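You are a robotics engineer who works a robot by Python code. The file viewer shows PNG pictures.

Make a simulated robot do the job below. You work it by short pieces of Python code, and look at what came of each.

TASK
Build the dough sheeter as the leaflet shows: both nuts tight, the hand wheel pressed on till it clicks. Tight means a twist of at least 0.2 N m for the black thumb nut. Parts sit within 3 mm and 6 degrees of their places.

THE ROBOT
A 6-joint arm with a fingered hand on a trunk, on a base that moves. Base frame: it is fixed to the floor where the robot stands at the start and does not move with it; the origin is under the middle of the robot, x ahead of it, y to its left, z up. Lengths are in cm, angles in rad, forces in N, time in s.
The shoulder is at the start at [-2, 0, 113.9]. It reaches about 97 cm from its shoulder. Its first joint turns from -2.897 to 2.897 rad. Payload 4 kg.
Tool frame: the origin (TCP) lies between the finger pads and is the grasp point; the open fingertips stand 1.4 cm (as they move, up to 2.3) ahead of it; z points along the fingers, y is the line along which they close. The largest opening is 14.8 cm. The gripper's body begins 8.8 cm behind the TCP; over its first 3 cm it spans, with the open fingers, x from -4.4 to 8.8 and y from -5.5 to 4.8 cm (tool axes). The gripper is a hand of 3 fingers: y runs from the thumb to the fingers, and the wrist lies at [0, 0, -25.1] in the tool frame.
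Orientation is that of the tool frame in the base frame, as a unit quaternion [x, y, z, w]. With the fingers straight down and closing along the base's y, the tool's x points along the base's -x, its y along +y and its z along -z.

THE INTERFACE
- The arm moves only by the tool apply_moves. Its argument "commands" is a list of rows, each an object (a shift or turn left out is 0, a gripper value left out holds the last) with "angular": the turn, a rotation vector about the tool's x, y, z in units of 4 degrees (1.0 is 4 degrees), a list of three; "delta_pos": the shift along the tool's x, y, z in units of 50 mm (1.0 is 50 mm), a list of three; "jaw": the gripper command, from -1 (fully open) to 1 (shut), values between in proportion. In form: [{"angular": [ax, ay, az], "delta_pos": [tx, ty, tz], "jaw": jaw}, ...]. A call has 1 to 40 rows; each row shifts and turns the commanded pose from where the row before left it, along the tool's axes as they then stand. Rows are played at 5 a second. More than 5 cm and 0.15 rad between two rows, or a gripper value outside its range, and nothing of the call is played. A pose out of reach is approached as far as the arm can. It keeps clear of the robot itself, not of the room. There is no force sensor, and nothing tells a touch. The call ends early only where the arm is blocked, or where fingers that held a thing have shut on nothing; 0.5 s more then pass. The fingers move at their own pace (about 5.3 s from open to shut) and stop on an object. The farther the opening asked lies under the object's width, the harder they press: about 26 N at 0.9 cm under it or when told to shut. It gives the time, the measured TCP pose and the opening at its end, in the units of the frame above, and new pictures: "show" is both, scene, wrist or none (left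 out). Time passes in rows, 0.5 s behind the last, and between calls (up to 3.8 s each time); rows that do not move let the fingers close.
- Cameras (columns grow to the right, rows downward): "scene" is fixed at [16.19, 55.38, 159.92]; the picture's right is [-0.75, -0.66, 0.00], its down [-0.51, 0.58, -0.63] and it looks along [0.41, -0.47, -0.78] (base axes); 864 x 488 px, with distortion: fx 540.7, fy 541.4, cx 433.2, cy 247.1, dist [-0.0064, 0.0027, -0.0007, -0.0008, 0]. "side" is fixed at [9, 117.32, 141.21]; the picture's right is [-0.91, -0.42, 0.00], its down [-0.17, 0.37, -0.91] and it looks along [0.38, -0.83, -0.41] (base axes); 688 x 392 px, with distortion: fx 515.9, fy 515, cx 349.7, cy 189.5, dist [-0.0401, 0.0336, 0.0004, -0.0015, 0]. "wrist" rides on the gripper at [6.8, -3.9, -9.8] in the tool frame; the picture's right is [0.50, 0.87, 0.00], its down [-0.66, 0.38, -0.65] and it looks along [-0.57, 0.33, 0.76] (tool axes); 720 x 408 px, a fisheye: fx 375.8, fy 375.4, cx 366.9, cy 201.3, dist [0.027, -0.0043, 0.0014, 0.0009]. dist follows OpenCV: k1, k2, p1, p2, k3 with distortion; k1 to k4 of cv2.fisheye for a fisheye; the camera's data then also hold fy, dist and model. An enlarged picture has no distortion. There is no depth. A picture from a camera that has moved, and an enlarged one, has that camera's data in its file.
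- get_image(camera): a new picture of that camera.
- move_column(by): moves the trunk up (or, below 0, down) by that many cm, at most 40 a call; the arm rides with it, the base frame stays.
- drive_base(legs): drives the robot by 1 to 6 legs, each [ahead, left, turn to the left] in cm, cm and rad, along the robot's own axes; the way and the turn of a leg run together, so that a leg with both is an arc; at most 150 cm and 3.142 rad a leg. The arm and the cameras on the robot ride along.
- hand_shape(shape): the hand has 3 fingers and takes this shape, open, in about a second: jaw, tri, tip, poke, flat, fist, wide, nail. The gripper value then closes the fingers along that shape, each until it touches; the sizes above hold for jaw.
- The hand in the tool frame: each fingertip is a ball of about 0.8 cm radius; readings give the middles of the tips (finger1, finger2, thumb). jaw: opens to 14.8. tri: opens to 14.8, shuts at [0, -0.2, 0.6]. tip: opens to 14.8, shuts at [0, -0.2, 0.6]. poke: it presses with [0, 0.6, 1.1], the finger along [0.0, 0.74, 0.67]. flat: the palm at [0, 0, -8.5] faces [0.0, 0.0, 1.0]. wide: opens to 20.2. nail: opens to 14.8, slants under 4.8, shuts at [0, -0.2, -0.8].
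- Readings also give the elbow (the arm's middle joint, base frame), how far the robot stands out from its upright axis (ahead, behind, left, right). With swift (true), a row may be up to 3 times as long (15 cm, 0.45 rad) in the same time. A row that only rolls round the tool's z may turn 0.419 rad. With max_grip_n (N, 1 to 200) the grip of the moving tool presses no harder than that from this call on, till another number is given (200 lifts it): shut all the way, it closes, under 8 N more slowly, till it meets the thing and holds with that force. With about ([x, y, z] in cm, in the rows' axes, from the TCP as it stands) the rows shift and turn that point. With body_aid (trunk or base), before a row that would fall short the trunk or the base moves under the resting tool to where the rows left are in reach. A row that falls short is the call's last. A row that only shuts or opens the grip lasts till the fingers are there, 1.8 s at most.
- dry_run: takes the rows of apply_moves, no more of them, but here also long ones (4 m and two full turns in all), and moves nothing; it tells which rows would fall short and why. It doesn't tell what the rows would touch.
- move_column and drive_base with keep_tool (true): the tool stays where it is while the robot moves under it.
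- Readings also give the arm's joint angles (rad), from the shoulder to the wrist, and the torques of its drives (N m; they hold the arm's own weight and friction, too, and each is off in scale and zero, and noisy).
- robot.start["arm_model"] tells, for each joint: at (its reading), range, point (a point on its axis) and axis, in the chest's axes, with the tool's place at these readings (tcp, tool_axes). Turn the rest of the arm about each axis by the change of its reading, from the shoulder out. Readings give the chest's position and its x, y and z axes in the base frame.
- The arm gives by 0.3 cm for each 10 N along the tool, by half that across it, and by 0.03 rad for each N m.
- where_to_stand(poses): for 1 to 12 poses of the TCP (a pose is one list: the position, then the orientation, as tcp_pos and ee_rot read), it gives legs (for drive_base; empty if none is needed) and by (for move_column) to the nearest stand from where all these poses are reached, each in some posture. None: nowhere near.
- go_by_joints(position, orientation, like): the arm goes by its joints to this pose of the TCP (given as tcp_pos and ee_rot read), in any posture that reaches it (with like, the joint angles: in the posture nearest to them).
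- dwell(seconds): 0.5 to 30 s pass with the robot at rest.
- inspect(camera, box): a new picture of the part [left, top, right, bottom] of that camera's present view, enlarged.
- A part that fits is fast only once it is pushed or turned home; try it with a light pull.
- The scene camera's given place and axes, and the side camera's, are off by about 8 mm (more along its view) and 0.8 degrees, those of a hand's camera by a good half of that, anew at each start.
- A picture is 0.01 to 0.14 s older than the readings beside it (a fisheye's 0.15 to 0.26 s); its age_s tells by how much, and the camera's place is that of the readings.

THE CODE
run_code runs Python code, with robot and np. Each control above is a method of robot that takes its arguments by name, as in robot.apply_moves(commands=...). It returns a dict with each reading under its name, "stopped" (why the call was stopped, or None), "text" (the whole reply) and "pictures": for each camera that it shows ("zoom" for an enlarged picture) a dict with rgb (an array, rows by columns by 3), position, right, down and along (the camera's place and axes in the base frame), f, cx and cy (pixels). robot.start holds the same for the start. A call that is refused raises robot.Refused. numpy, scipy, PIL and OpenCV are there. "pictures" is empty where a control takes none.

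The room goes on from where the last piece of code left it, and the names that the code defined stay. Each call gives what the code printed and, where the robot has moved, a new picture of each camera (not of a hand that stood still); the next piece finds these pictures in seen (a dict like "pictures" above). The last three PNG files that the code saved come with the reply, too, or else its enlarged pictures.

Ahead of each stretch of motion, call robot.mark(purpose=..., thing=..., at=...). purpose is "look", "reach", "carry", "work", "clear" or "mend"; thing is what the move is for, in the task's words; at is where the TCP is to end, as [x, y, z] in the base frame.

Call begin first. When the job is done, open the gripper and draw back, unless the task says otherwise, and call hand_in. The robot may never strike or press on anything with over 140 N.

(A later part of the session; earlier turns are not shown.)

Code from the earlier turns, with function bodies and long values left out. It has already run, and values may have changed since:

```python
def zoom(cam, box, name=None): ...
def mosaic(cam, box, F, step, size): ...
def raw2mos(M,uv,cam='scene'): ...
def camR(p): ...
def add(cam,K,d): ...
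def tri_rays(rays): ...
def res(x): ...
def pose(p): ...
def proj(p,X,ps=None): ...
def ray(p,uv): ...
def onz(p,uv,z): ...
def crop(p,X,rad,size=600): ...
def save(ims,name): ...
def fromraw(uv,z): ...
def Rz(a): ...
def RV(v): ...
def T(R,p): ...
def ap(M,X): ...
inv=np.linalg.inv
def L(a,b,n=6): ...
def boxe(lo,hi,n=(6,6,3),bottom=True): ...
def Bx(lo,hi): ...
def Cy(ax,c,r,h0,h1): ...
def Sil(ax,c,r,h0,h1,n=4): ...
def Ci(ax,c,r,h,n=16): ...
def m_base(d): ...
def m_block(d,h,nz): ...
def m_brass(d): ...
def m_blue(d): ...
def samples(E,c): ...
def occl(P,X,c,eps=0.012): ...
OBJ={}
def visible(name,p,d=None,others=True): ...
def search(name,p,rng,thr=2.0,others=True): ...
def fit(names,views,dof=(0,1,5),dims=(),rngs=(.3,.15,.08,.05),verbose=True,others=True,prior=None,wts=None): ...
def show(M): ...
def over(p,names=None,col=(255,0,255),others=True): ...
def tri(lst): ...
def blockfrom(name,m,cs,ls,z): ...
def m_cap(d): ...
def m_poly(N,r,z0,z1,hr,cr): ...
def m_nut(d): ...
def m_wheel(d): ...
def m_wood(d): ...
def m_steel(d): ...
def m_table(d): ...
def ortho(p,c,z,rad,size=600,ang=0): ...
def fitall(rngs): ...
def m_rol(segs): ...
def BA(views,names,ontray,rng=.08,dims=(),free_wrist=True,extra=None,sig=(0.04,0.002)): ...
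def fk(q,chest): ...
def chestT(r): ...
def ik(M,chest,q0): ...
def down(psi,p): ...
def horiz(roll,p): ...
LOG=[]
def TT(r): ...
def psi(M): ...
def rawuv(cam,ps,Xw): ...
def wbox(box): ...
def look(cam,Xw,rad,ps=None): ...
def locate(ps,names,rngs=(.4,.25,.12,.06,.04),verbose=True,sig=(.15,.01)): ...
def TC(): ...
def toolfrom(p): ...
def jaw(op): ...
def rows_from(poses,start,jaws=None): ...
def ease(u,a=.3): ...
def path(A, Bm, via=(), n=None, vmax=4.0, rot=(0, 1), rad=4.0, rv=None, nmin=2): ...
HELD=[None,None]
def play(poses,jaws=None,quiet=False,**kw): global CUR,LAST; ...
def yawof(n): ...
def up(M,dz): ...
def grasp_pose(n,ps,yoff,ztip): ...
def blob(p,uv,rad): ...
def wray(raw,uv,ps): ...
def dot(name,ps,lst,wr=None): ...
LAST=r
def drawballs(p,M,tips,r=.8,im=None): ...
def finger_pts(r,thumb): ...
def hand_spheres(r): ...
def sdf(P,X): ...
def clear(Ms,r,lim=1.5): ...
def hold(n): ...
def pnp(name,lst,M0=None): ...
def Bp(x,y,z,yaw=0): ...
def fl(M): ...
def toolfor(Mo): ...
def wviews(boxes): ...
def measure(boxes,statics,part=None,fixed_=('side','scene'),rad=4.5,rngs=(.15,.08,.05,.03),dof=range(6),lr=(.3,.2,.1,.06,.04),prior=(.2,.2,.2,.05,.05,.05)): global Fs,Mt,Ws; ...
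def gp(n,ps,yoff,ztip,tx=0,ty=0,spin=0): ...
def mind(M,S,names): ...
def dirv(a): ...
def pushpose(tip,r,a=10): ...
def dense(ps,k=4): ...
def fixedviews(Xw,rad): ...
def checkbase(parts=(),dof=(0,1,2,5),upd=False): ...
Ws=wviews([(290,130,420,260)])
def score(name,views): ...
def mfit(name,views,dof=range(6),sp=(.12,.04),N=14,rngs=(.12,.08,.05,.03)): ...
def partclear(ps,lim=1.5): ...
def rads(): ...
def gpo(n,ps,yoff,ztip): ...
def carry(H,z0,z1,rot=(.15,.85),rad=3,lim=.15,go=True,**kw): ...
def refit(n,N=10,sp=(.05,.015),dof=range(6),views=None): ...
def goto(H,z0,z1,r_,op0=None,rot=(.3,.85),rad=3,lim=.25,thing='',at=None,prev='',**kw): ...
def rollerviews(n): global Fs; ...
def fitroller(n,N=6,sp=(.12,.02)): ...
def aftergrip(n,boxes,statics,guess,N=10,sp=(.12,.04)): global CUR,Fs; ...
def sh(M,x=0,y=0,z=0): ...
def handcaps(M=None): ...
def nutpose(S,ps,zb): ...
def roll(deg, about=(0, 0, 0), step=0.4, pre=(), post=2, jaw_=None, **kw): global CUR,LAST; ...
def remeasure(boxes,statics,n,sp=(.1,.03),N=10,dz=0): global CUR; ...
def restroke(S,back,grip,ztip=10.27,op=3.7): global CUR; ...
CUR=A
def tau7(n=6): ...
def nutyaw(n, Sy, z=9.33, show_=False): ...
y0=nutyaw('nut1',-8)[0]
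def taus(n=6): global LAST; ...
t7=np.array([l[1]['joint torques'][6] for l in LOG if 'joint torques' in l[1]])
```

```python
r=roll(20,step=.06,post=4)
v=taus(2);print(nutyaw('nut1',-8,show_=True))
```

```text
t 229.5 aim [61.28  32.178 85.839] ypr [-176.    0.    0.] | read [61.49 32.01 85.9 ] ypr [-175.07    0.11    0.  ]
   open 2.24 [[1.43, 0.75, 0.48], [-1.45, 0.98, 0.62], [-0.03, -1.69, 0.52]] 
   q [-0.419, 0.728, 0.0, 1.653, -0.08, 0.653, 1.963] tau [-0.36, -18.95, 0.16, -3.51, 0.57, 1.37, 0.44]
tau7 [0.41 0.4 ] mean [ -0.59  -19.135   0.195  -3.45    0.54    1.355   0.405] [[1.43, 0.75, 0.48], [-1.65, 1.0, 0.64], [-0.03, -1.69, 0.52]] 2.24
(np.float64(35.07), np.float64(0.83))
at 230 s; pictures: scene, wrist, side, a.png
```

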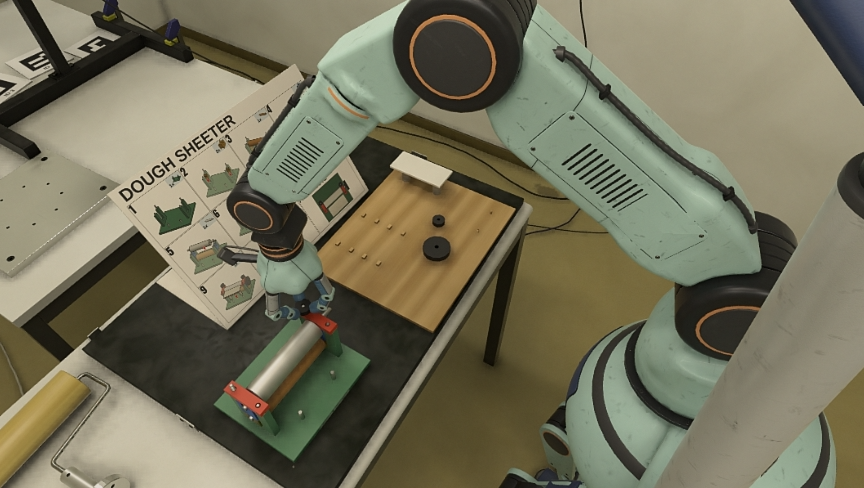

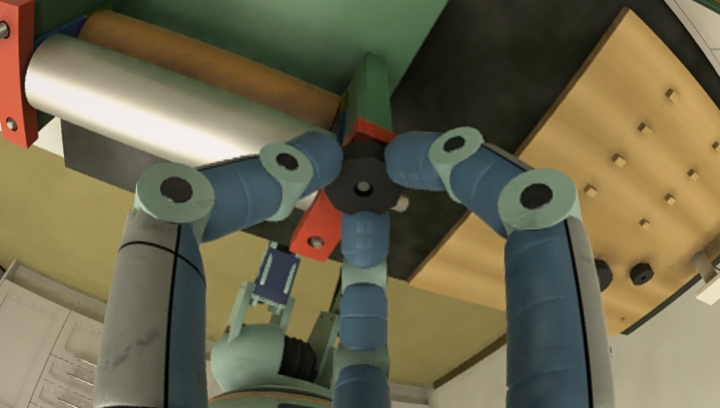

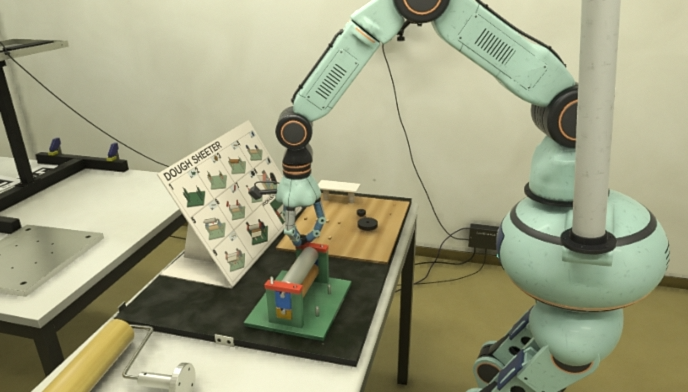

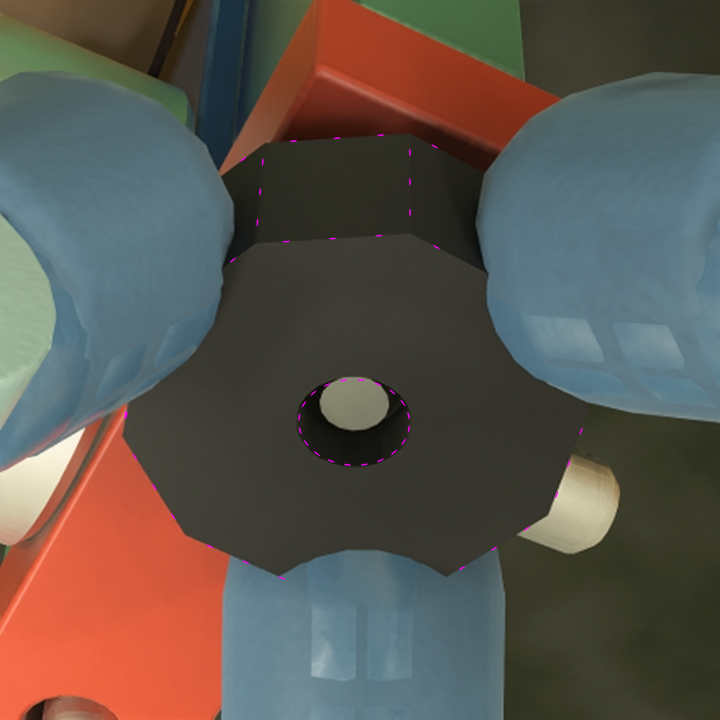

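```python
vs=checkbase()
HELD[0]=None
a1=np.degrees(np.arctan2(OBJ['nut1'][1][1,0],OBJ['nut1'][1][0,0]))-8.87
OBJ['nut1'][1]=Bp(2.4,-8,9.31,a1);print(a1)
G=grasp_pose('nut2',yawof('nut2')+90-72,0,1.0);H=up(G,1.9)
print(clear(G,2.6))
goto(H,CUR[2,3]+4,H[2,3]+5,2.65,op0=3.7,rot=(.08,.92),thing='black thumb nut',at=G,prev='black thumb nut',lim=-.1)
```

```text
base [57.753 39.641 75.089] ypr [8.92 0.   0.  ] [('scene', 42, 0.014), ('side', 54, 0.009), ('scene', 68, 0.01), ('side', 101, 0.011)]
base moved [ 0.009 -0.005  0.   ] ypr [0.05 0.   0.  ]
30.19632391063506
{'nut2': (0.49, 'th'), 'wheel': (0.17, 'f1')}
26 {'base': (1.42, 'f2'), 'blue2': (1.21, 'f2'), 'cap1': (0.08, 'f2'), 'nut1': (0.45, 'f1'), 'nut2': (1.14, 'f2'), 'steel': (1.14, 'th')}
t 237.4 aim [62.368 -3.033 78.226] ypr [-22.94   0.     0.  ] | read [62.63 -3.27 78.38] ypr [-22.96  -0.22   0.05]
   open 3.65 [[2.32, 1.38, 0.67], [-2.26, 1.35, 0.51], [0.07, -2.61, 0.48]] 
   q [0.25, 0.846, 0.0, 1.696, 0.065, 0.478, -1.475] tau [0.6, -21.71, 0.16, -5.13, 0.04, -0.09, 0.08]
at 237 s; pictures: scene, wrist, side, 789_zoom.png, 790_zoom.png, 791_zoom.png
```

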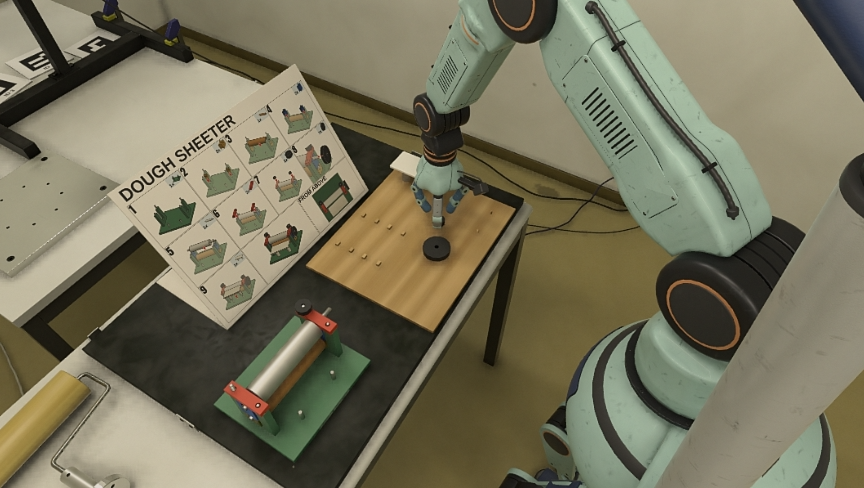

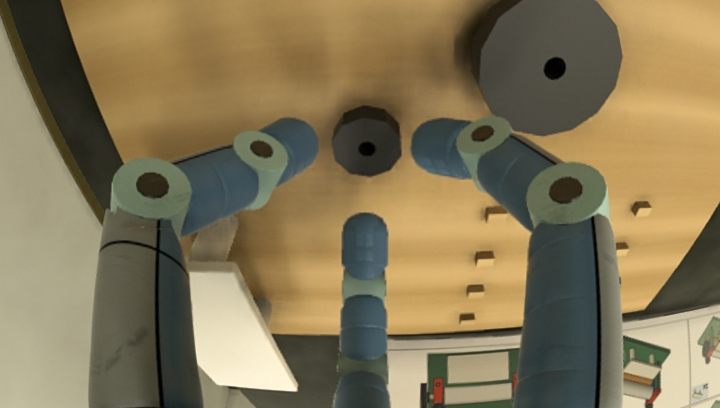

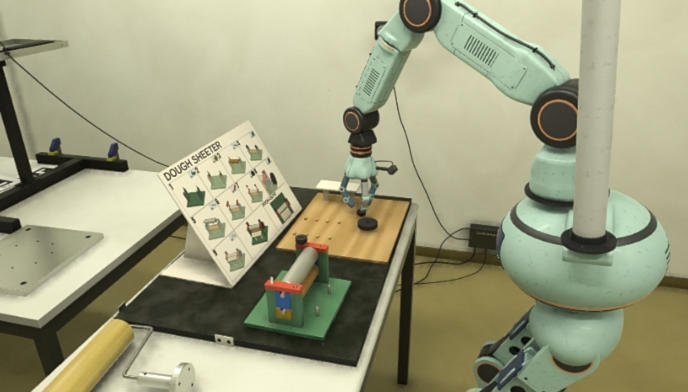

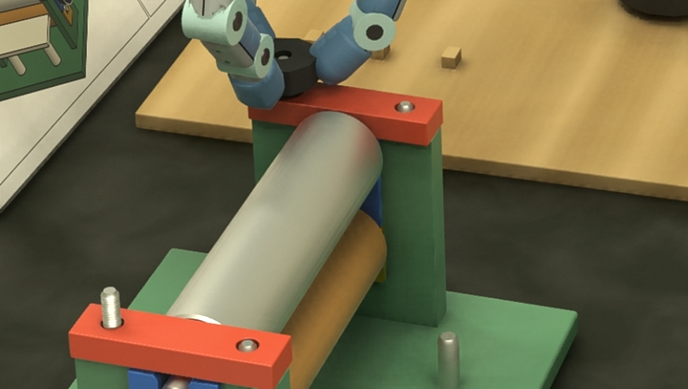

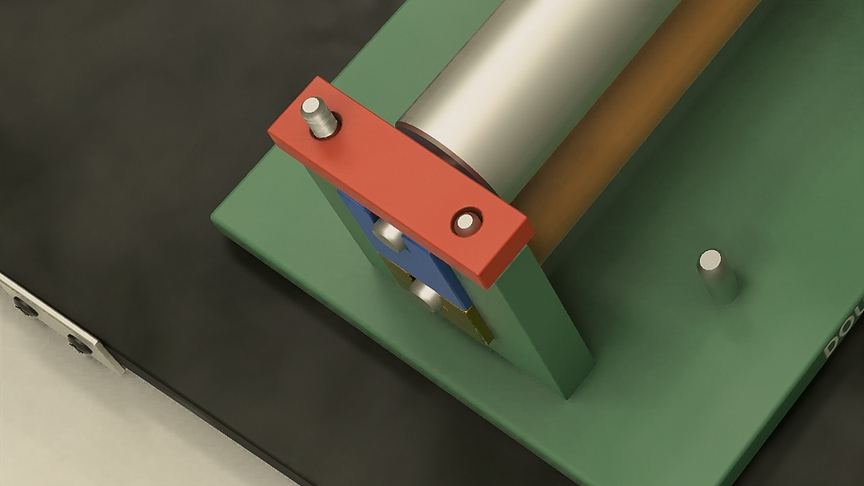

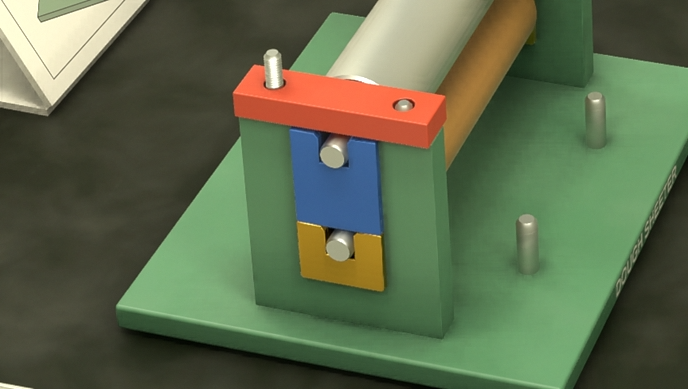

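```python
measure([(305,85,430,210),(470,0,630,150),(170,230,320,400)],['nut2','wheel','table'])
print(clear(G,2.35),clear(up(G,.5),2.5))
vs=fixedviews(Bp(2.4,-8,10)[:3,3],4);fit('nut1',vs,(0,1,2,5),rngs=(.12,.08,.05));print(show(inv(OBJ['base'][1])@OBJ['nut1'][1]))
save([over(p) for p in Ws[:2]]+[over(crop(p,Bp(2.4,-8,9.6)[:3,3],2.5,500)) for p in vs[1:]],'a.png')
```

```text
locate dt [ 0.107 -0.07   0.054] dr [-0.073 -0.264 -0.018] [('nut2', 80, 0.004), ('wheel', 82, 0.004), ('table', 57, 0.007)]
tool [62.52  -3.119 78.315] ypr [-22.96  -0.27   0.04] minus aim [ 0.152 -0.085  0.09 ]
{'nut2': (0.24, 'f2'), 'wheel': (0.27, 'f1')} {'nut2': (0.39, 'th'), 'wheel': (0.61, 'f1')}
nut1 [61.367 32.095 84.395] ypr [40.67  0.    0.  ] [('scene', 85, 0.003), ('side', 88, 0.008)]
[ 2.415 -8.018  9.306] ypr [31.79  0.    0.  ]
at 237 s; pictures: a.png
```

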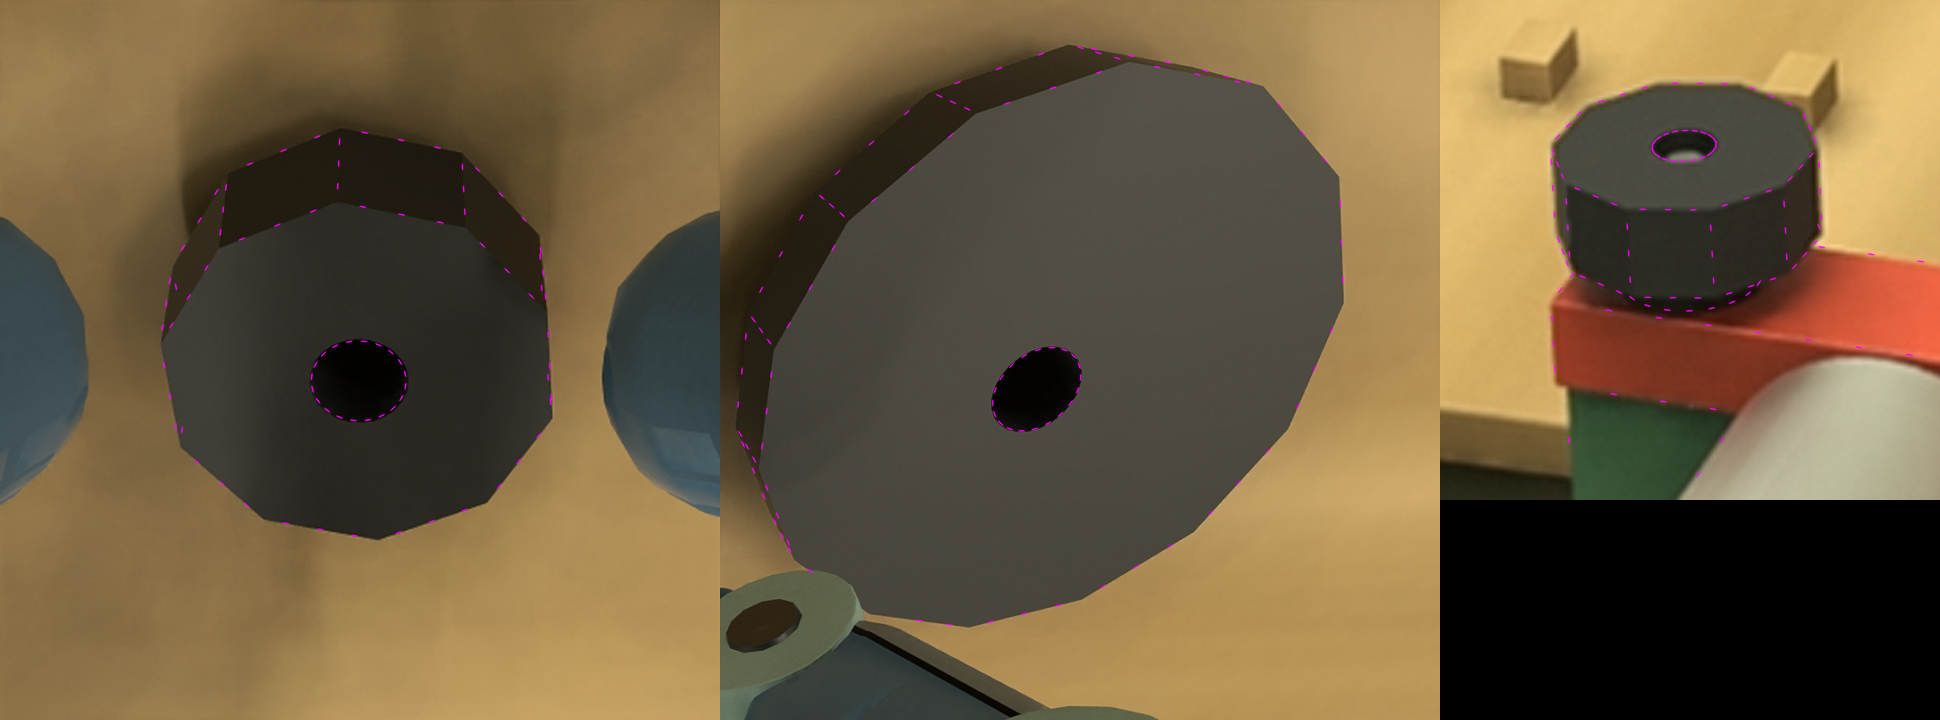

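```python
CUR=T(CUR[:3,:3],CUR[:3,3]+[.07,-.07,.04])
G=grasp_pose('nut2',yawof('nut2')+90-36,0,1.0);ps=path(CUR,G,n=6);print(len(ps),clear(dense(ps),2.45))
play(ps,jaw(3.3),quiet=True)
play([G]*4,[jaw(3.3),1,1,1],max_grip_n=8)
aftergrip('nut2',[(300,120,440,260),(340,0,540,120),(100,150,330,380)],['wheel','table'],inv(G)@OBJ['nut2'][1])
print(show(HELD[1]))
```

```text
6 {'nut2': (0.32, 'f1'), 'wheel': (1.11, 'f1')}
t 240.4 aim [62.368 -3.033 76.326] ypr [13.06  0.    0.  ] | read [62.61 -3.14 76.32] ypr [13.1  -0.11 -0.01]
   open 2.49 [[1.63, 0.93, 0.52], [-1.63, 0.96, 0.5], [-0.01, -2.03, 0.56]] 
   q [0.248, 0.892, 0.0, 1.676, 0.066, 0.459, -2.105] tau [1.03, -21.63, 0.06, -5.31, 0.06, -0.09, 0.03]
locate dt [ 0.083 -0.014  0.094] dr [-0.099  0.005  0.289] [('wheel', 5, 0.002), ('table', 16, 0.002)]
tool [62.423 -3.034 76.41 ] ypr [13.35  0.03 -0.1 ] minus aim [ 0.055 -0.001  0.084]
scores [0.68 0.68 0.68 0.68 0.68 0.68]
nut2 [62.43  -3.118 74.847] ypr [-41.6    0.08   0.17] [('wrist', 46, 0.011), ('scene', 54, 0.008), ('side', 56, 0.006)]
[[-1.759 -0.74   1.041]
 [ 0.089  1.946  1.054]
 [ 1.606 -1.098  1.011]]
[ 0.012 -0.081  1.562] ypr [-125.06   -0.14 -179.75]
at 240 s; pictures: scene, wrist, side, a.png
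```

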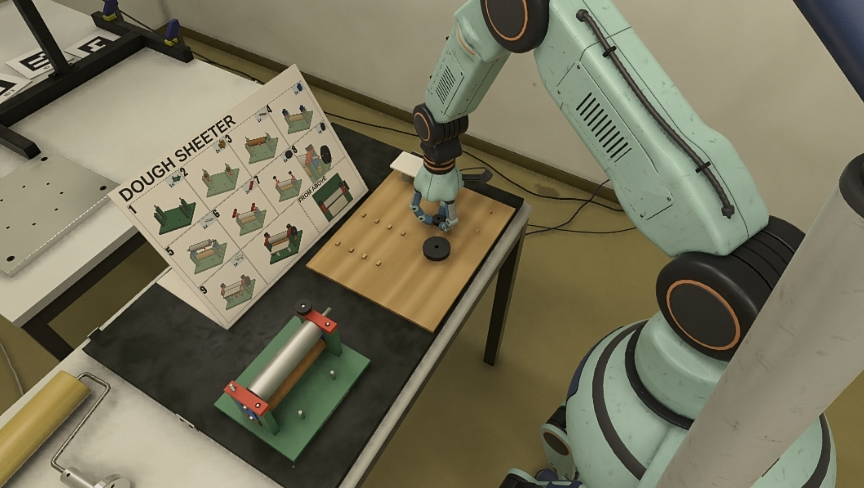

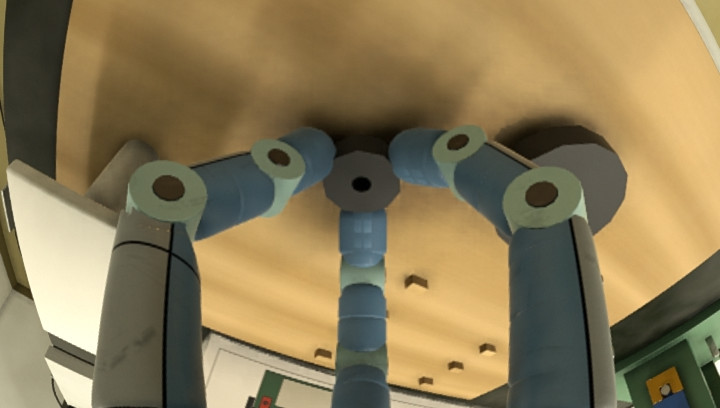

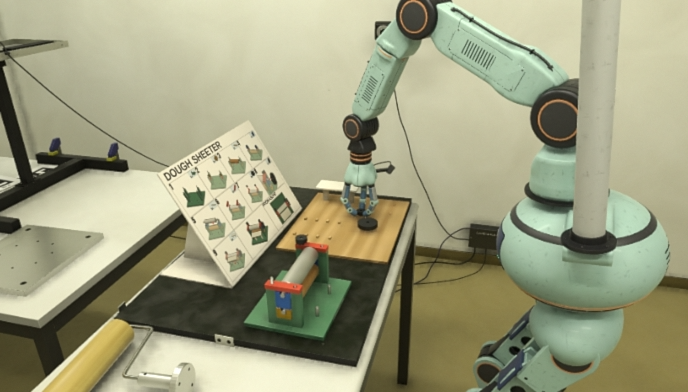

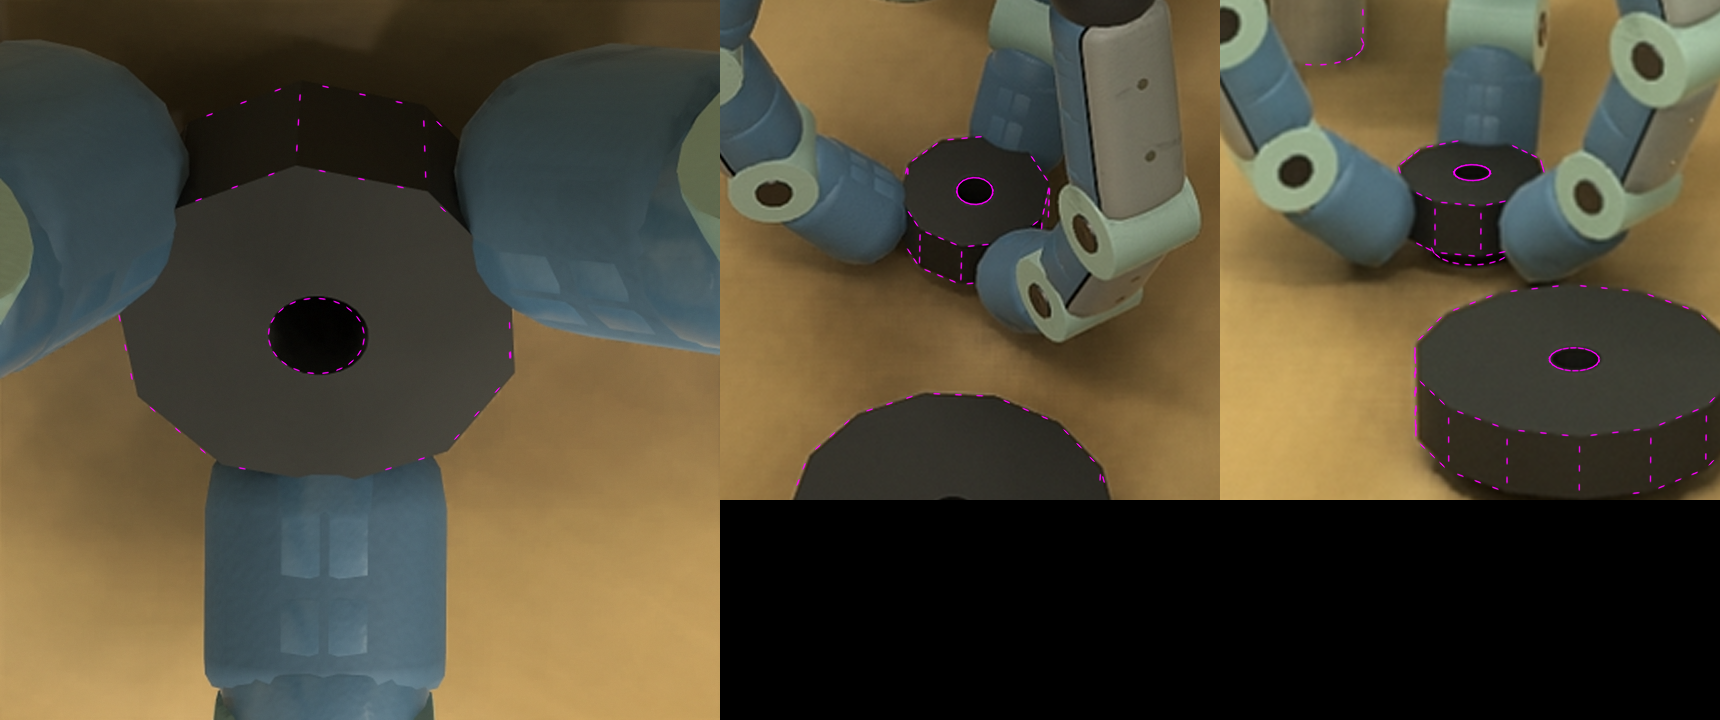

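```python
S2=Bp(2.4,8,0)[:3,3]
for ps_ in (118,120,122,124):
    H=nutpose(S2,ps_,11.05);print(ps_,ik(H,chestT(LAST),[-.7,.7,0,1.5,-.1,.7,-2.8]))
```

```text
118 (array([-0.681,  0.837,  0.   ,  1.382, -0.1  ,  0.833, -2.885]), np.float64(2.715831861636932e-14))
120 (array([-0.681,  0.837,  0.   ,  1.383, -0.1  ,  0.833, -2.92 ]), np.float64(4.162889975481609e-14))
122 (array([-0.681,  0.837,  0.   ,  1.383, -0.1  ,  0.833, -2.955]), np.float64(4.751439150218619e-14))
124 (array([-0.681,  0.837,  0.   ,  1.383, -0.1  ,  0.833, -2.99 ]), np.float64(1.685343523733672e-13))
at 240 s; pictures: none, as the robot has not moved
```

```python
H=nutpose(S2,115,11.05);H1=up(H,.7)
robot.mark(purpose='carry',thing='black thumb nut',at=fl(nutpose(S2,115,9.6)))
ps=carry(H1,H[2,3]+2.5,H[2,3]+3.2,rad=4,go=False)
play(ps+[up(H,.45),up(H,.2),H,H,H])
```

```text
24 hand {} part {'base': (1.32, 90, 91)}
t 246.4 aim [58.802 47.895 87.701] ypr [115.   0.   0.] | read [59.1  47.68 87.79] ypr [114.75  -0.47  -0.1 ]
   open 2.28 [[1.63, 0.96, 0.59], [-1.62, 0.76, 0.61], [-0.06, -1.85, 0.51]] 
   q [-0.677, 0.838, 0.0, 1.377, -0.094, 0.833, -2.84] tau [-1.27, -22.67, 0.19, -6.95, 0.08, -0.15, 0.02]
at 246 s; pictures: scene, wrist, side
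```

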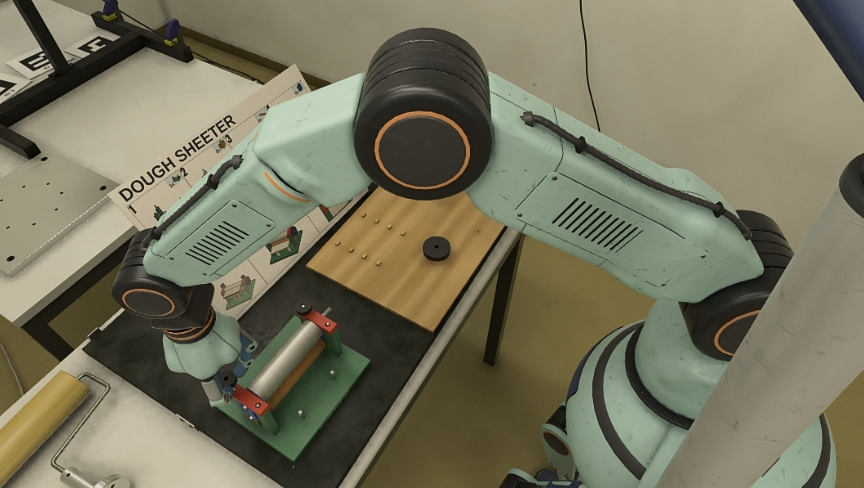

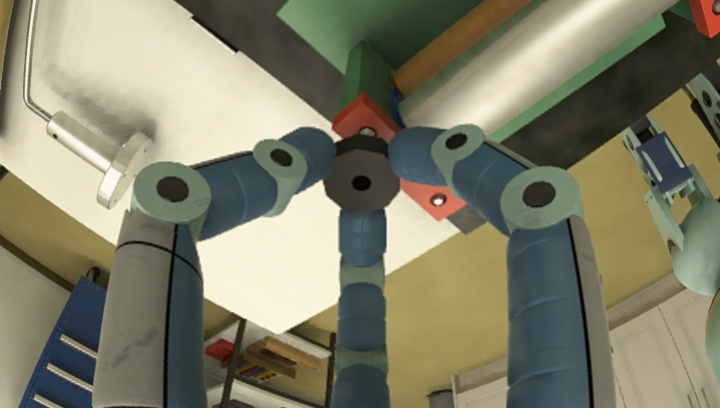

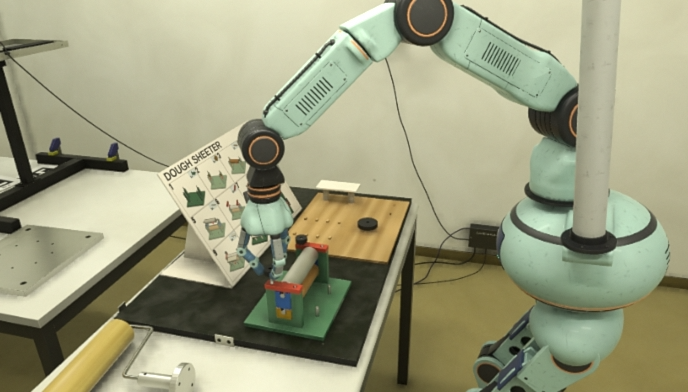

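```python
BX4=[(300,85,440,225),(265,0,420,125),(390,140,500,240),(490,0,720,145)]
remeasure(BX4,['base','cap1','cap2','steel'],'nut2')
```

```text
locate dt [0.087 0.026 0.116] dr [ 0.228 -0.259 -0.048] [('base', 10, 0.006), ('cap2', 41, 0.008), ('steel', 4, 0.027), ('base', 30, 0.007), ('cap2', 29, 0.009), ('steel', 4, 0.027), ('cap2', 20, 0.007), ('base', 4, 0.044), ('cap1', 24, 0.006), ('steel', 31, 0.068)]
tool [58.938 47.965 87.808] ypr [114.95  -0.1   -0.33] minus aim [0.136 0.07  0.106]
nut2 [59.031 47.951 86.258] ypr [61.37  0.11  1.08] [('wrist', 51, 0.003), ('wrist', 1, 0.003), ('wrist', 7, 0.005), ('side', 41, 0.006), ('scene', 47, 0.012)]
in base frame [ 2.554  8.009 11.169] ypr [52.5   0.11  1.08]
slip [-0.034 -0.029  0.012] ypr [1.36 0.3  0.95]
scores [0.73 0.73 0.73 0.73 0.73 0.73]
nut2 [59.028 47.945 86.256] ypr [61.58  0.19  1.11] [('wrist', 51, 0.007), ('side', 40, 0.004), ('scene', 47, 0.008)]
in base [ 2.55   8.003 11.167] ypr [52.7   0.19  1.11]
held [ 0.06  -0.064  1.552] ypr [-126.63   -0.51 -178.77]
tool-aim [0.136 0.07  0.106] tips in base [[2.0, 6.21, 12.12], [1.29, 9.39, 12.11], [4.23, 8.61, 12.22]]
at 246 s; pictures: a.png
```

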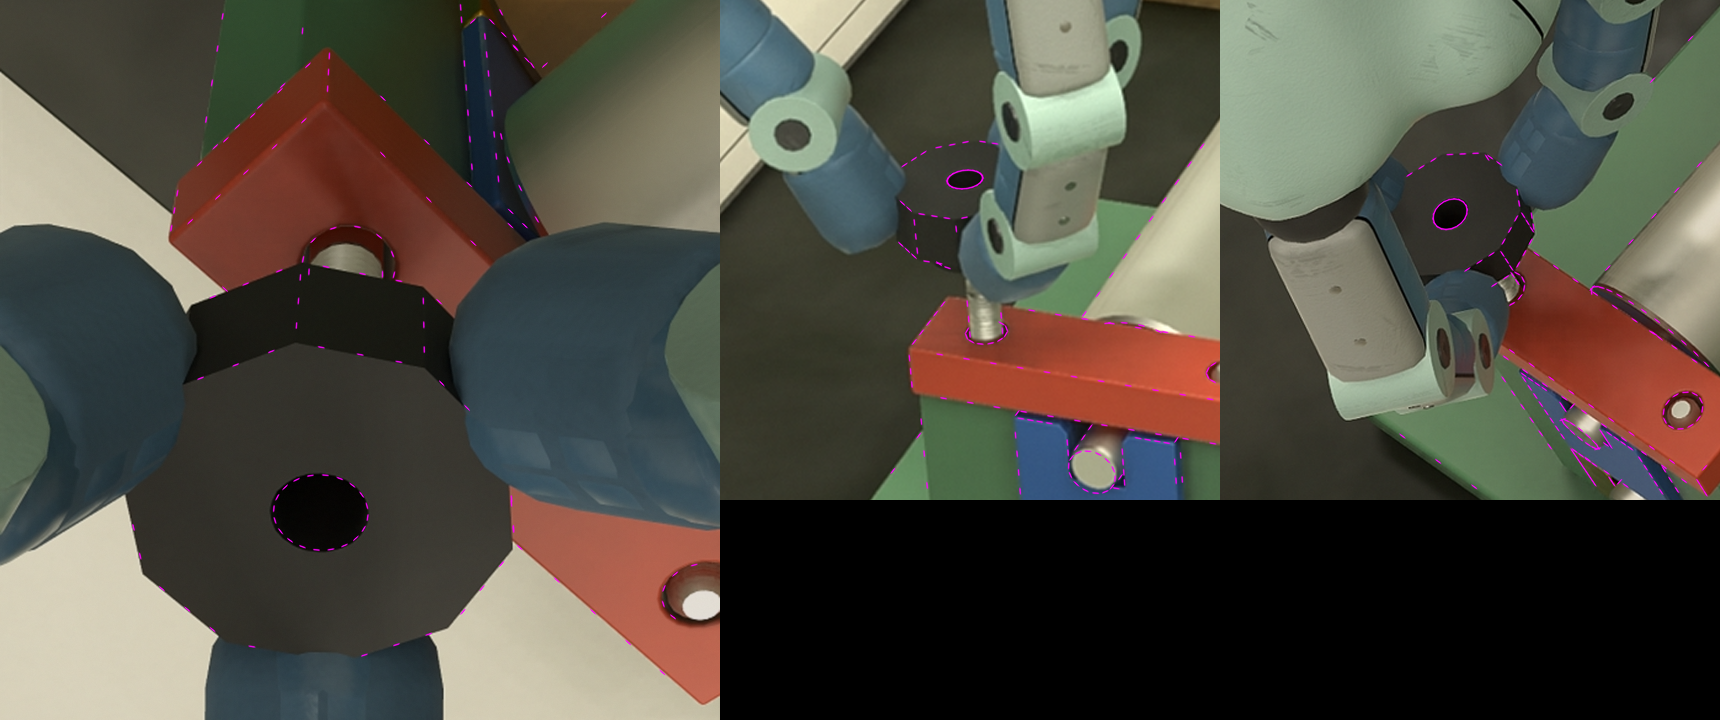

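```python
A=sh(CUR,-.14,0,-.33);Bq=sh(CUR,-.14,0,-.8)
play(path(CUR,A,n=2)+path(A,Bq,n=3)+[Bq,Bq])
remeasure(BX4,['base','cap1','cap2'],'nut2')
```

```text
t 247.9 aim [58.664 47.874 86.901] ypr [115.   0.   0.] | read [58.98 47.7  86.94] ypr [114.75  -0.47  -0.1 ]
   open 2.35 [[1.63, 0.96, 0.59], [-1.57, 0.89, 0.59], [0.08, -1.93, 0.51]] 
   q [-0.675, 0.848, 0.0, 1.384, -0.094, 0.815, -2.838] tau [-1.03, -23.13, 0.22, -6.96, 0.03, -0.05, 0.06]
locate dt [ 0.133 -0.032  0.03 ] dr [ 0.221 -0.152 -0.066] [('base', 11, 0.005), ('cap2', 28, 0.014), ('base', 30, 0.004), ('cap2', 18, 0.015), ('cap2', 25, 0.006), ('base', 3, 0.047), ('cap1', 14, 0.002)]
tool [58.829 47.886 86.933] ypr [114.93  -0.14  -0.23] minus aim [0.165 0.013 0.031]
nut2 [58.923 47.88  85.391] ypr [61.87 -1.66  0.63] [('wrist', 49, 0.005), ('wrist', 1, 0.002), ('wrist', 6, 0.006), ('side', 43, 0.009), ('scene', 44, 0.013)]
in base frame [ 2.436  7.955 10.301] ypr [52.99 -1.66  0.63]
slip [0.016 0.001 0.01 ] ypr [ 0.35 -1.9  -0.57]
scores [0.68 0.68 0.68 0.68 0.68 0.68]
nut2 [58.917 47.865 85.389] ypr [62.28 -1.48  0.55] [('wrist', 50, 0.009), ('side', 42, 0.005), ('scene', 45, 0.007)]
in base [ 2.428  7.941 10.3  ] ypr [53.41 -1.48  0.55]
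held [ 0.06  -0.065  1.544] ypr [-127.35    1.21 -179.42]
tool-aim [0.165 0.013 0.031] tips in base [[1.87, 6.15, 11.25], [1.06, 9.24, 11.25], [4.22, 8.43, 11.34]]
at 248 s; pictures: scene, wrist, side, a.png
```

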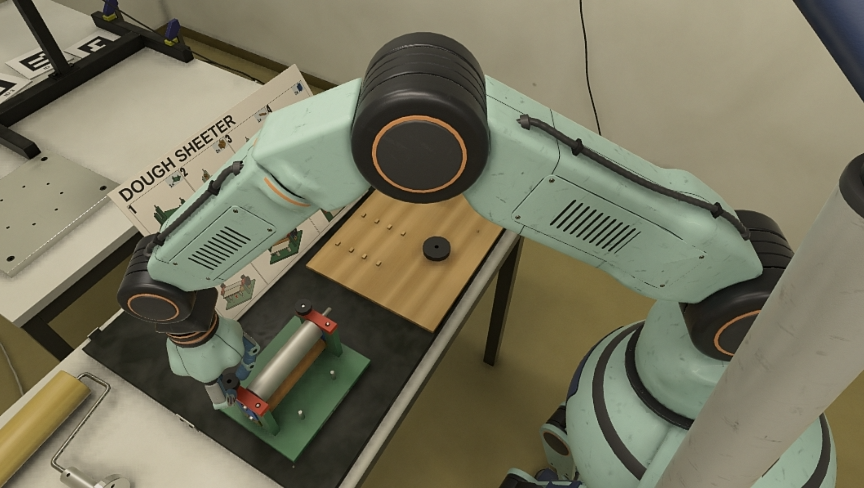

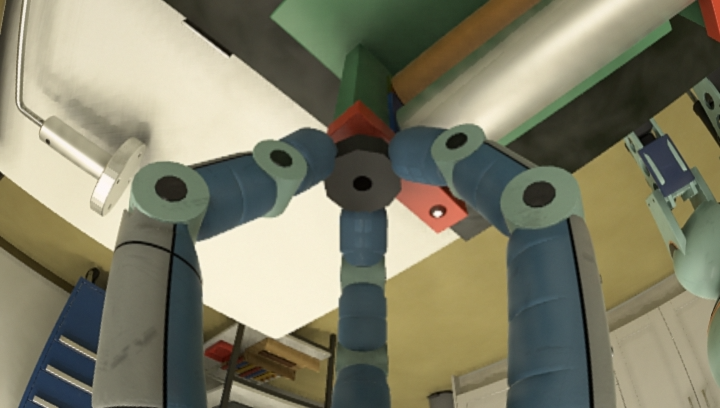

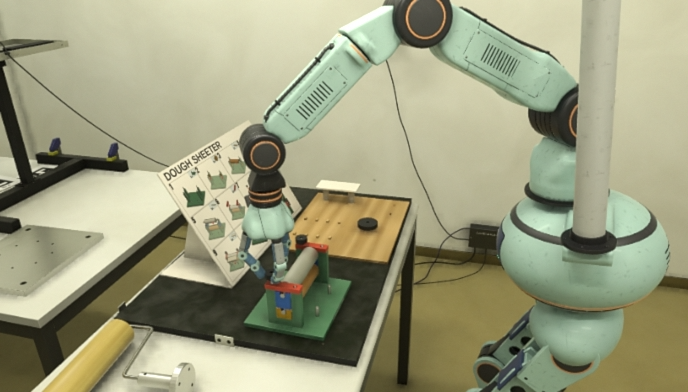

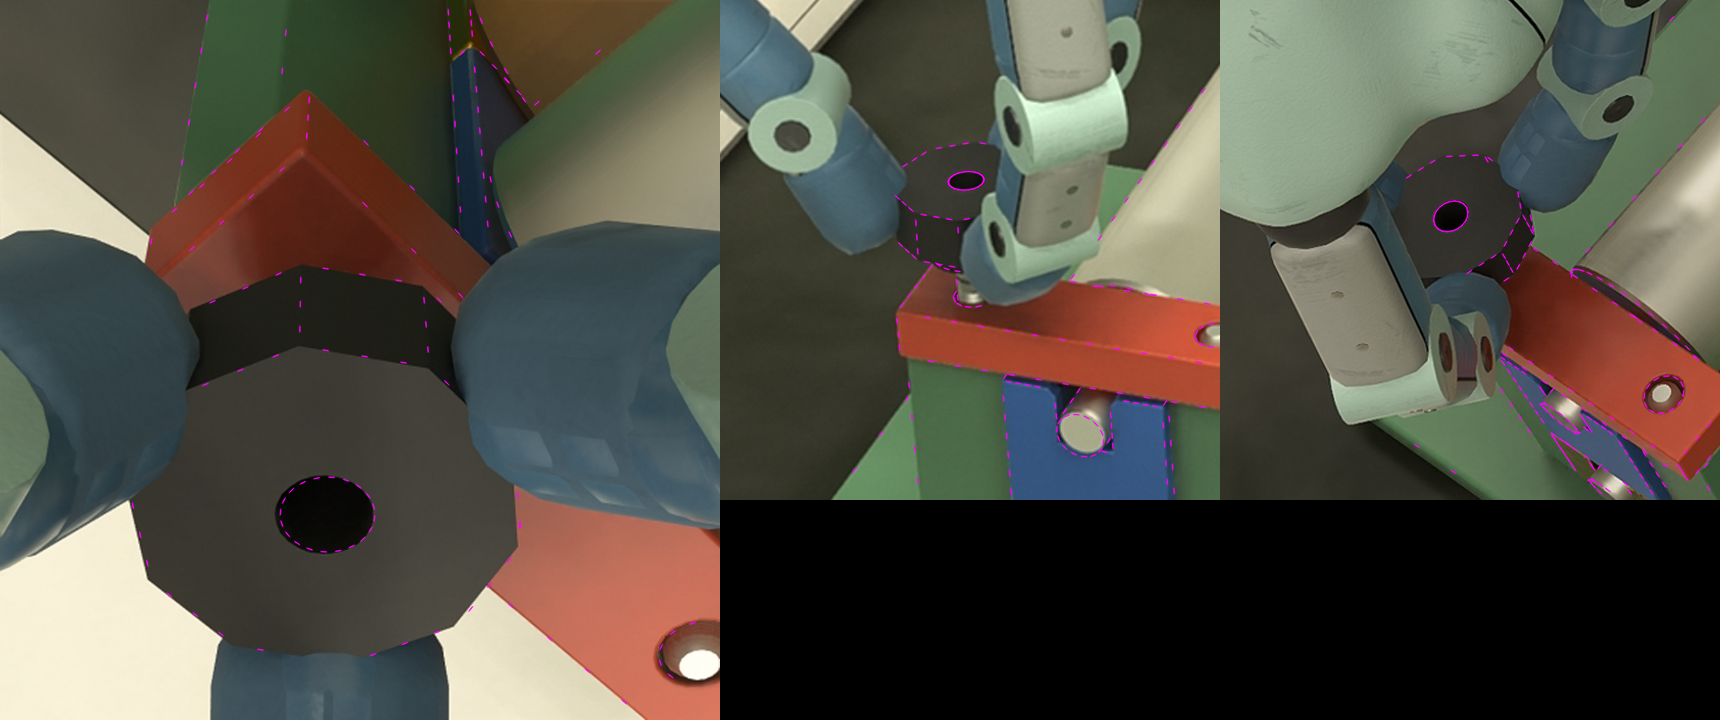

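```python
A=sh(CUR,-.02,.04,-.9);play(path(CUR,A,n=4))
robot.mark(purpose='work',thing='black thumb nut',at=fl(CUR))
r=roll(324,about=(.06,-.06,0),post=3)
BX5=[(300,85,440,225),(250,0,500,140),(380,180,480,290),(520,0,720,200)]
remeasure(BX5,['base','cap1','cap2'],'nut2',dz=.08)
```

```text
t 249.1 aim [58.638 47.91  86.001] ypr [115.   0.   0.] | read [58.95 47.84 86.2 ] ypr [114.75  -0.47  -0.1 ]
   open 2.35 [[1.63, 0.96, 0.59], [-1.57, 0.89, 0.59], [0.08, -1.93, 0.51]] 
   q [-0.675, 0.862, 0.0, 1.381, -0.096, 0.805, -2.836] tau [-0.96, -20.45, -0.08, -5.97, -0.06, -0.15, 0.09]
t 252.9 aim [58.636 47.858 86.001] ypr [151.   0.   0.] | read [58.81 47.66 86.02] ypr [150.68   0.13  -0.39]
   open 2.4 [[1.68, 0.83, 0.59], [-1.43, 0.74, 0.55], [0.08, -1.93, 0.51]] 
   q [-0.677, 0.86, 0.0, 1.388, -0.106, 0.798, 2.829] tau [-1.2, -20.76, -0.01, -6.09, 0.16, 0.08, 0.06]
locate dt [0.087 0.009 0.021] dr [-0.011 -0.197 -0.23 ] [('base', 15, 0.002), ('cap2', 24, 0.012), ('base', 37, 0.008), ('cap2', 19, 0.015), ('cap2', 18, 0.007), ('base', 33, 0.003), ('cap1', 58, 0.012)]
tool [58.757 47.897 86.076] ypr [150.77   0.18  -0.09] minus aim [ 0.121  0.039 -0.006]
nut2 [58.902 47.936 84.63 ] ypr [98.44 -0.06  0.34] [('wrist', 52, 0.004), ('wrist', 44, 0.005), ('wrist', 9, 0.005), ('side', 55, 0.022), ('scene', 18, 0.027)]
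in base frame [2.424 8.014 9.541] ypr [89.57 -0.06  0.34]
slip [ 0.006 -0.056  0.098] ypr [ 0.31  1.12 -0.04]
scores [0.63 0.63 0.62 0.62 0.62 0.62]
nut2 [58.892 47.913 84.632] ypr [99.27  0.02  0.29] [('wrist', 51, 0.013), ('side', 54, 0.011), ('scene', 16, 0.007)]
in base [2.411 7.993 9.542] ypr [90.39  0.02  0.29]
held [ 0.106 -0.078  1.445] ypr [-128.5     0.02 -179.52]
tool-aim [0.121 0.039 0.074] tips in base [[3.09, 6.31, 10.4], [0.69, 8.3, 10.43], [3.53, 9.47, 10.48]]
at 253 s; pictures: scene, wrist, side, a.png
```

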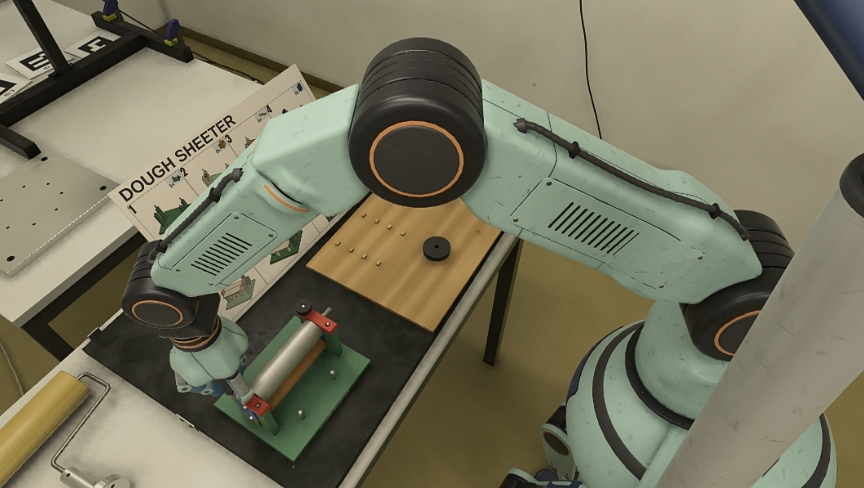

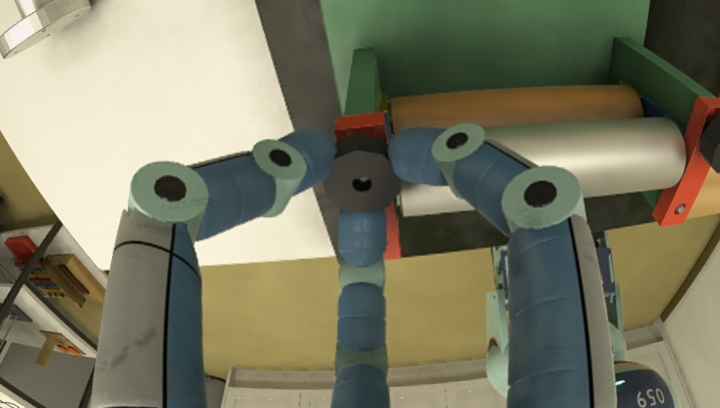

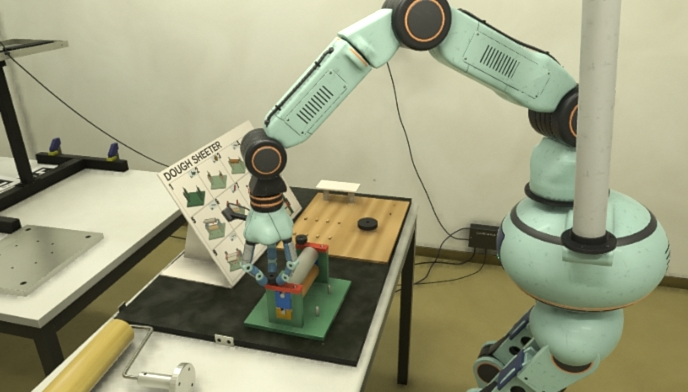

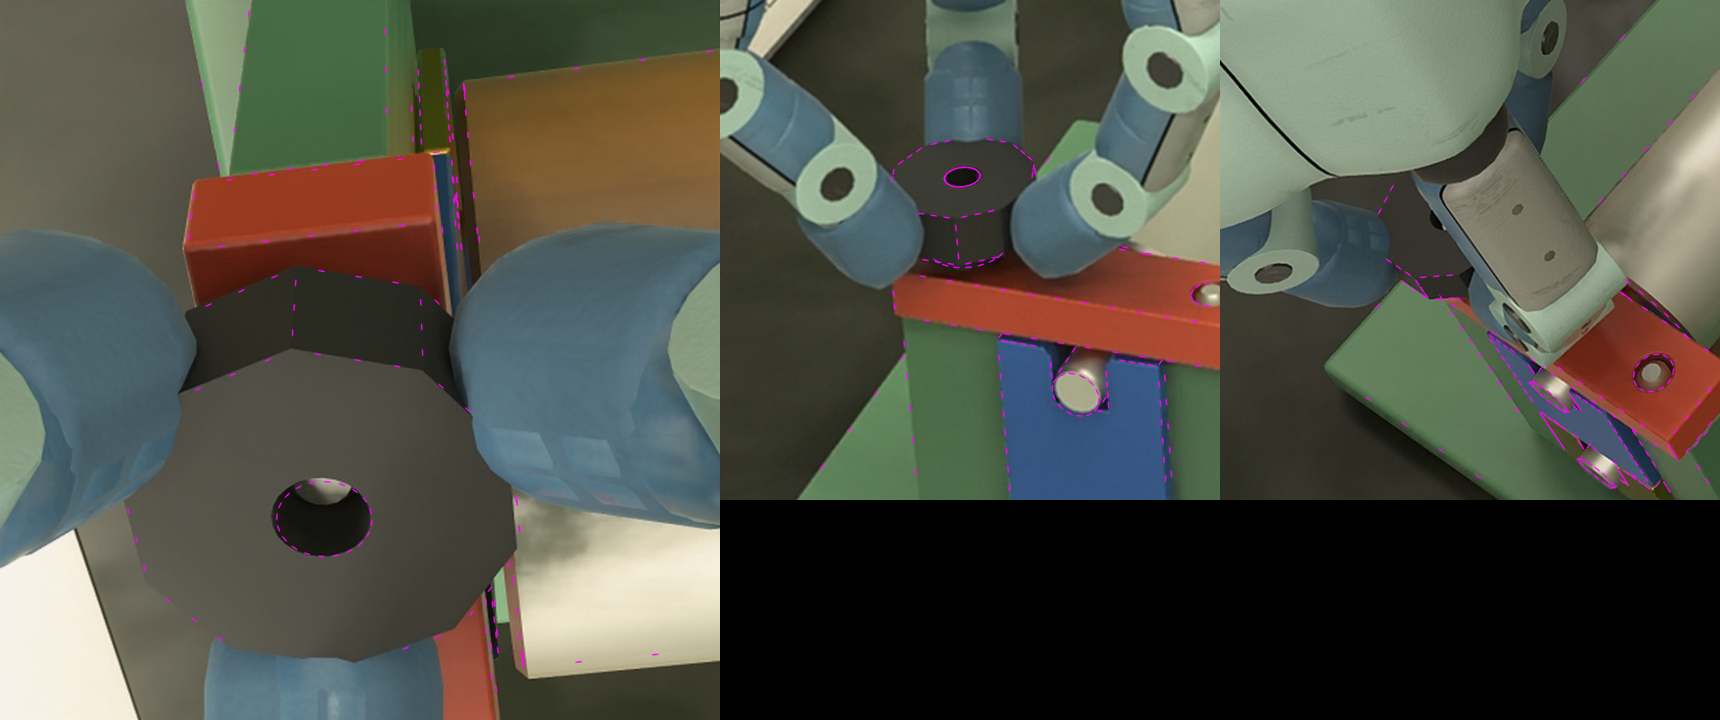

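```python
ERR=np.array([.12,.035,.03])
def stroke(S,back,fwd,grip,ztip=10.33,op=3.7,feed=.09,post=0):
    global CUR
    HELD[0]=None
    A=T(CUR[:3,:3],S+[0,0,ztip+.6]-ERR)
    pre=[dict(jaw=jaw(op))]+rows_from([A],CUR,[jaw(op)]);CUR=A
    r=roll(-back,pre=pre,post=0);assert not r['stopped']
    A=up(CUR,-feed);pre=[dict(jaw=1),dict(jaw=1)]+rows_from([A],CUR,[1]);CUR=A
    return roll(fwd,pre=pre,post=post,max_grip_n=grip)
r=stroke(S2,324,324,12,ztip=10.4);assert not r['stopped'] and r['joint torques'][6]<.15
r=stroke(S2,324,324,12,ztip=10.35,post=2)
OBJ['nut2'][1]=Bp(2.4,8,9.36,90.4+72)
remeasure(BX5,['base','cap1','cap2'],'nut2')
```

```text
t 257.6 aim [58.76  47.884 86.059] ypr [115.   0.   0.] | read [59.04 47.68 86.12] ypr [114.75   0.25  -0.03]
   open 3.67 [[2.27, 1.29, 0.67], [-2.3, 1.3, 0.65], [-0.05, -2.74, 0.62]] 
   q [-0.677, 0.869, 0.0, 1.372, -0.106, 0.812, -2.826] tau [-0.81, -23.28, 0.09, -7.67, 0.02, 0.0, 0.11]
t 263.3 aim [58.76  47.884 85.969] ypr [151.   0.   0.] | read [59.09 47.64 85.88] ypr [150.68   0.02  -0.36]
   open 2.11 [[1.58, 0.91, 0.66], [-1.71, 0.91, 0.51], [0.02, -1.8, 0.58]] 
   q [-0.675, 0.867, 0.0, 1.381, -0.103, 0.799, 2.824] tau [-1.39, -24.52, 0.15, -6.95, 0.02, 0.42, 0.1]
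t 268.0 aim [58.76  47.884 86.009] ypr [115.   0.   0.] | read [59.05 47.78 86.09] ypr [115.16  -0.06  -0.1 ]
   open 3.76 [[2.26, 1.22, 0.61], [-2.22, 1.28, 0.46], [0.03, -2.55, 0.62]] 
   q [-0.675, 0.866, 0.0, 1.377, -0.103, 0.806, -2.838] tau [-0.99, -23.44, -0.03, -6.92, 0.16, -0.16, 0.1]
t 273.2 aim [58.76  47.884 85.919] ypr [151.   0.   0.] | read [59.19 47.71 85.95] ypr [150.82   0.14  -0.39]
   open 2.11 [[1.51, 0.93, 0.53], [-1.59, 0.84, 0.52], [-0.06, -1.67, 0.6]] 
   q [-0.675, 0.867, 0.0, 1.379, -0.101, 0.801, 2.822] tau [-3.01, -22.31, 0.0, -6.17, 0.51, 0.47, 0.03]
locate dt [0.251 0.017 0.046] dr [ 0.14  -0.086 -0.201] [('base', 17, 0.005), ('cap2', 23, 0.011), ('base', 40, 0.006), ('cap2', 19, 0.012), ('cap2', 18, 0.005), ('base', 33, 0.003), ('cap1', 56, 0.014)]
tool [59.026 47.952 85.954] ypr [150.8    0.01  -0.16] minus aim [0.266 0.068 0.035]
nut2 [58.906 47.928 84.454] ypr [169.25  -0.23   0.32] [('wrist', 50, 0.006), ('wrist', 36, 0.006), ('wrist', 9, 0.006), ('side', 49, 0.023), ('scene', 17, 0.026)]
in base frame [2.427 8.005 9.364] ypr [160.37  -0.23   0.32]
scores [0.62 0.61 0.61 0.61 0.61 0.61]
nut2 [58.899 47.921 84.451] ypr [169.85  -0.26   0.06] [('wrist', 50, 0.008), ('side', 49, 0.017), ('scene', 16, 0.018)]
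in base [2.419 7.999 9.362] ypr [160.97  -0.26   0.06]
tool-aim [0.266 0.068 0.035] tips in base [[3.17, 6.35, 10.33], [0.78, 8.33, 10.34], [3.53, 9.36, 10.27]]
at 273 s; pictures: scene, wrist, side, a.png
```

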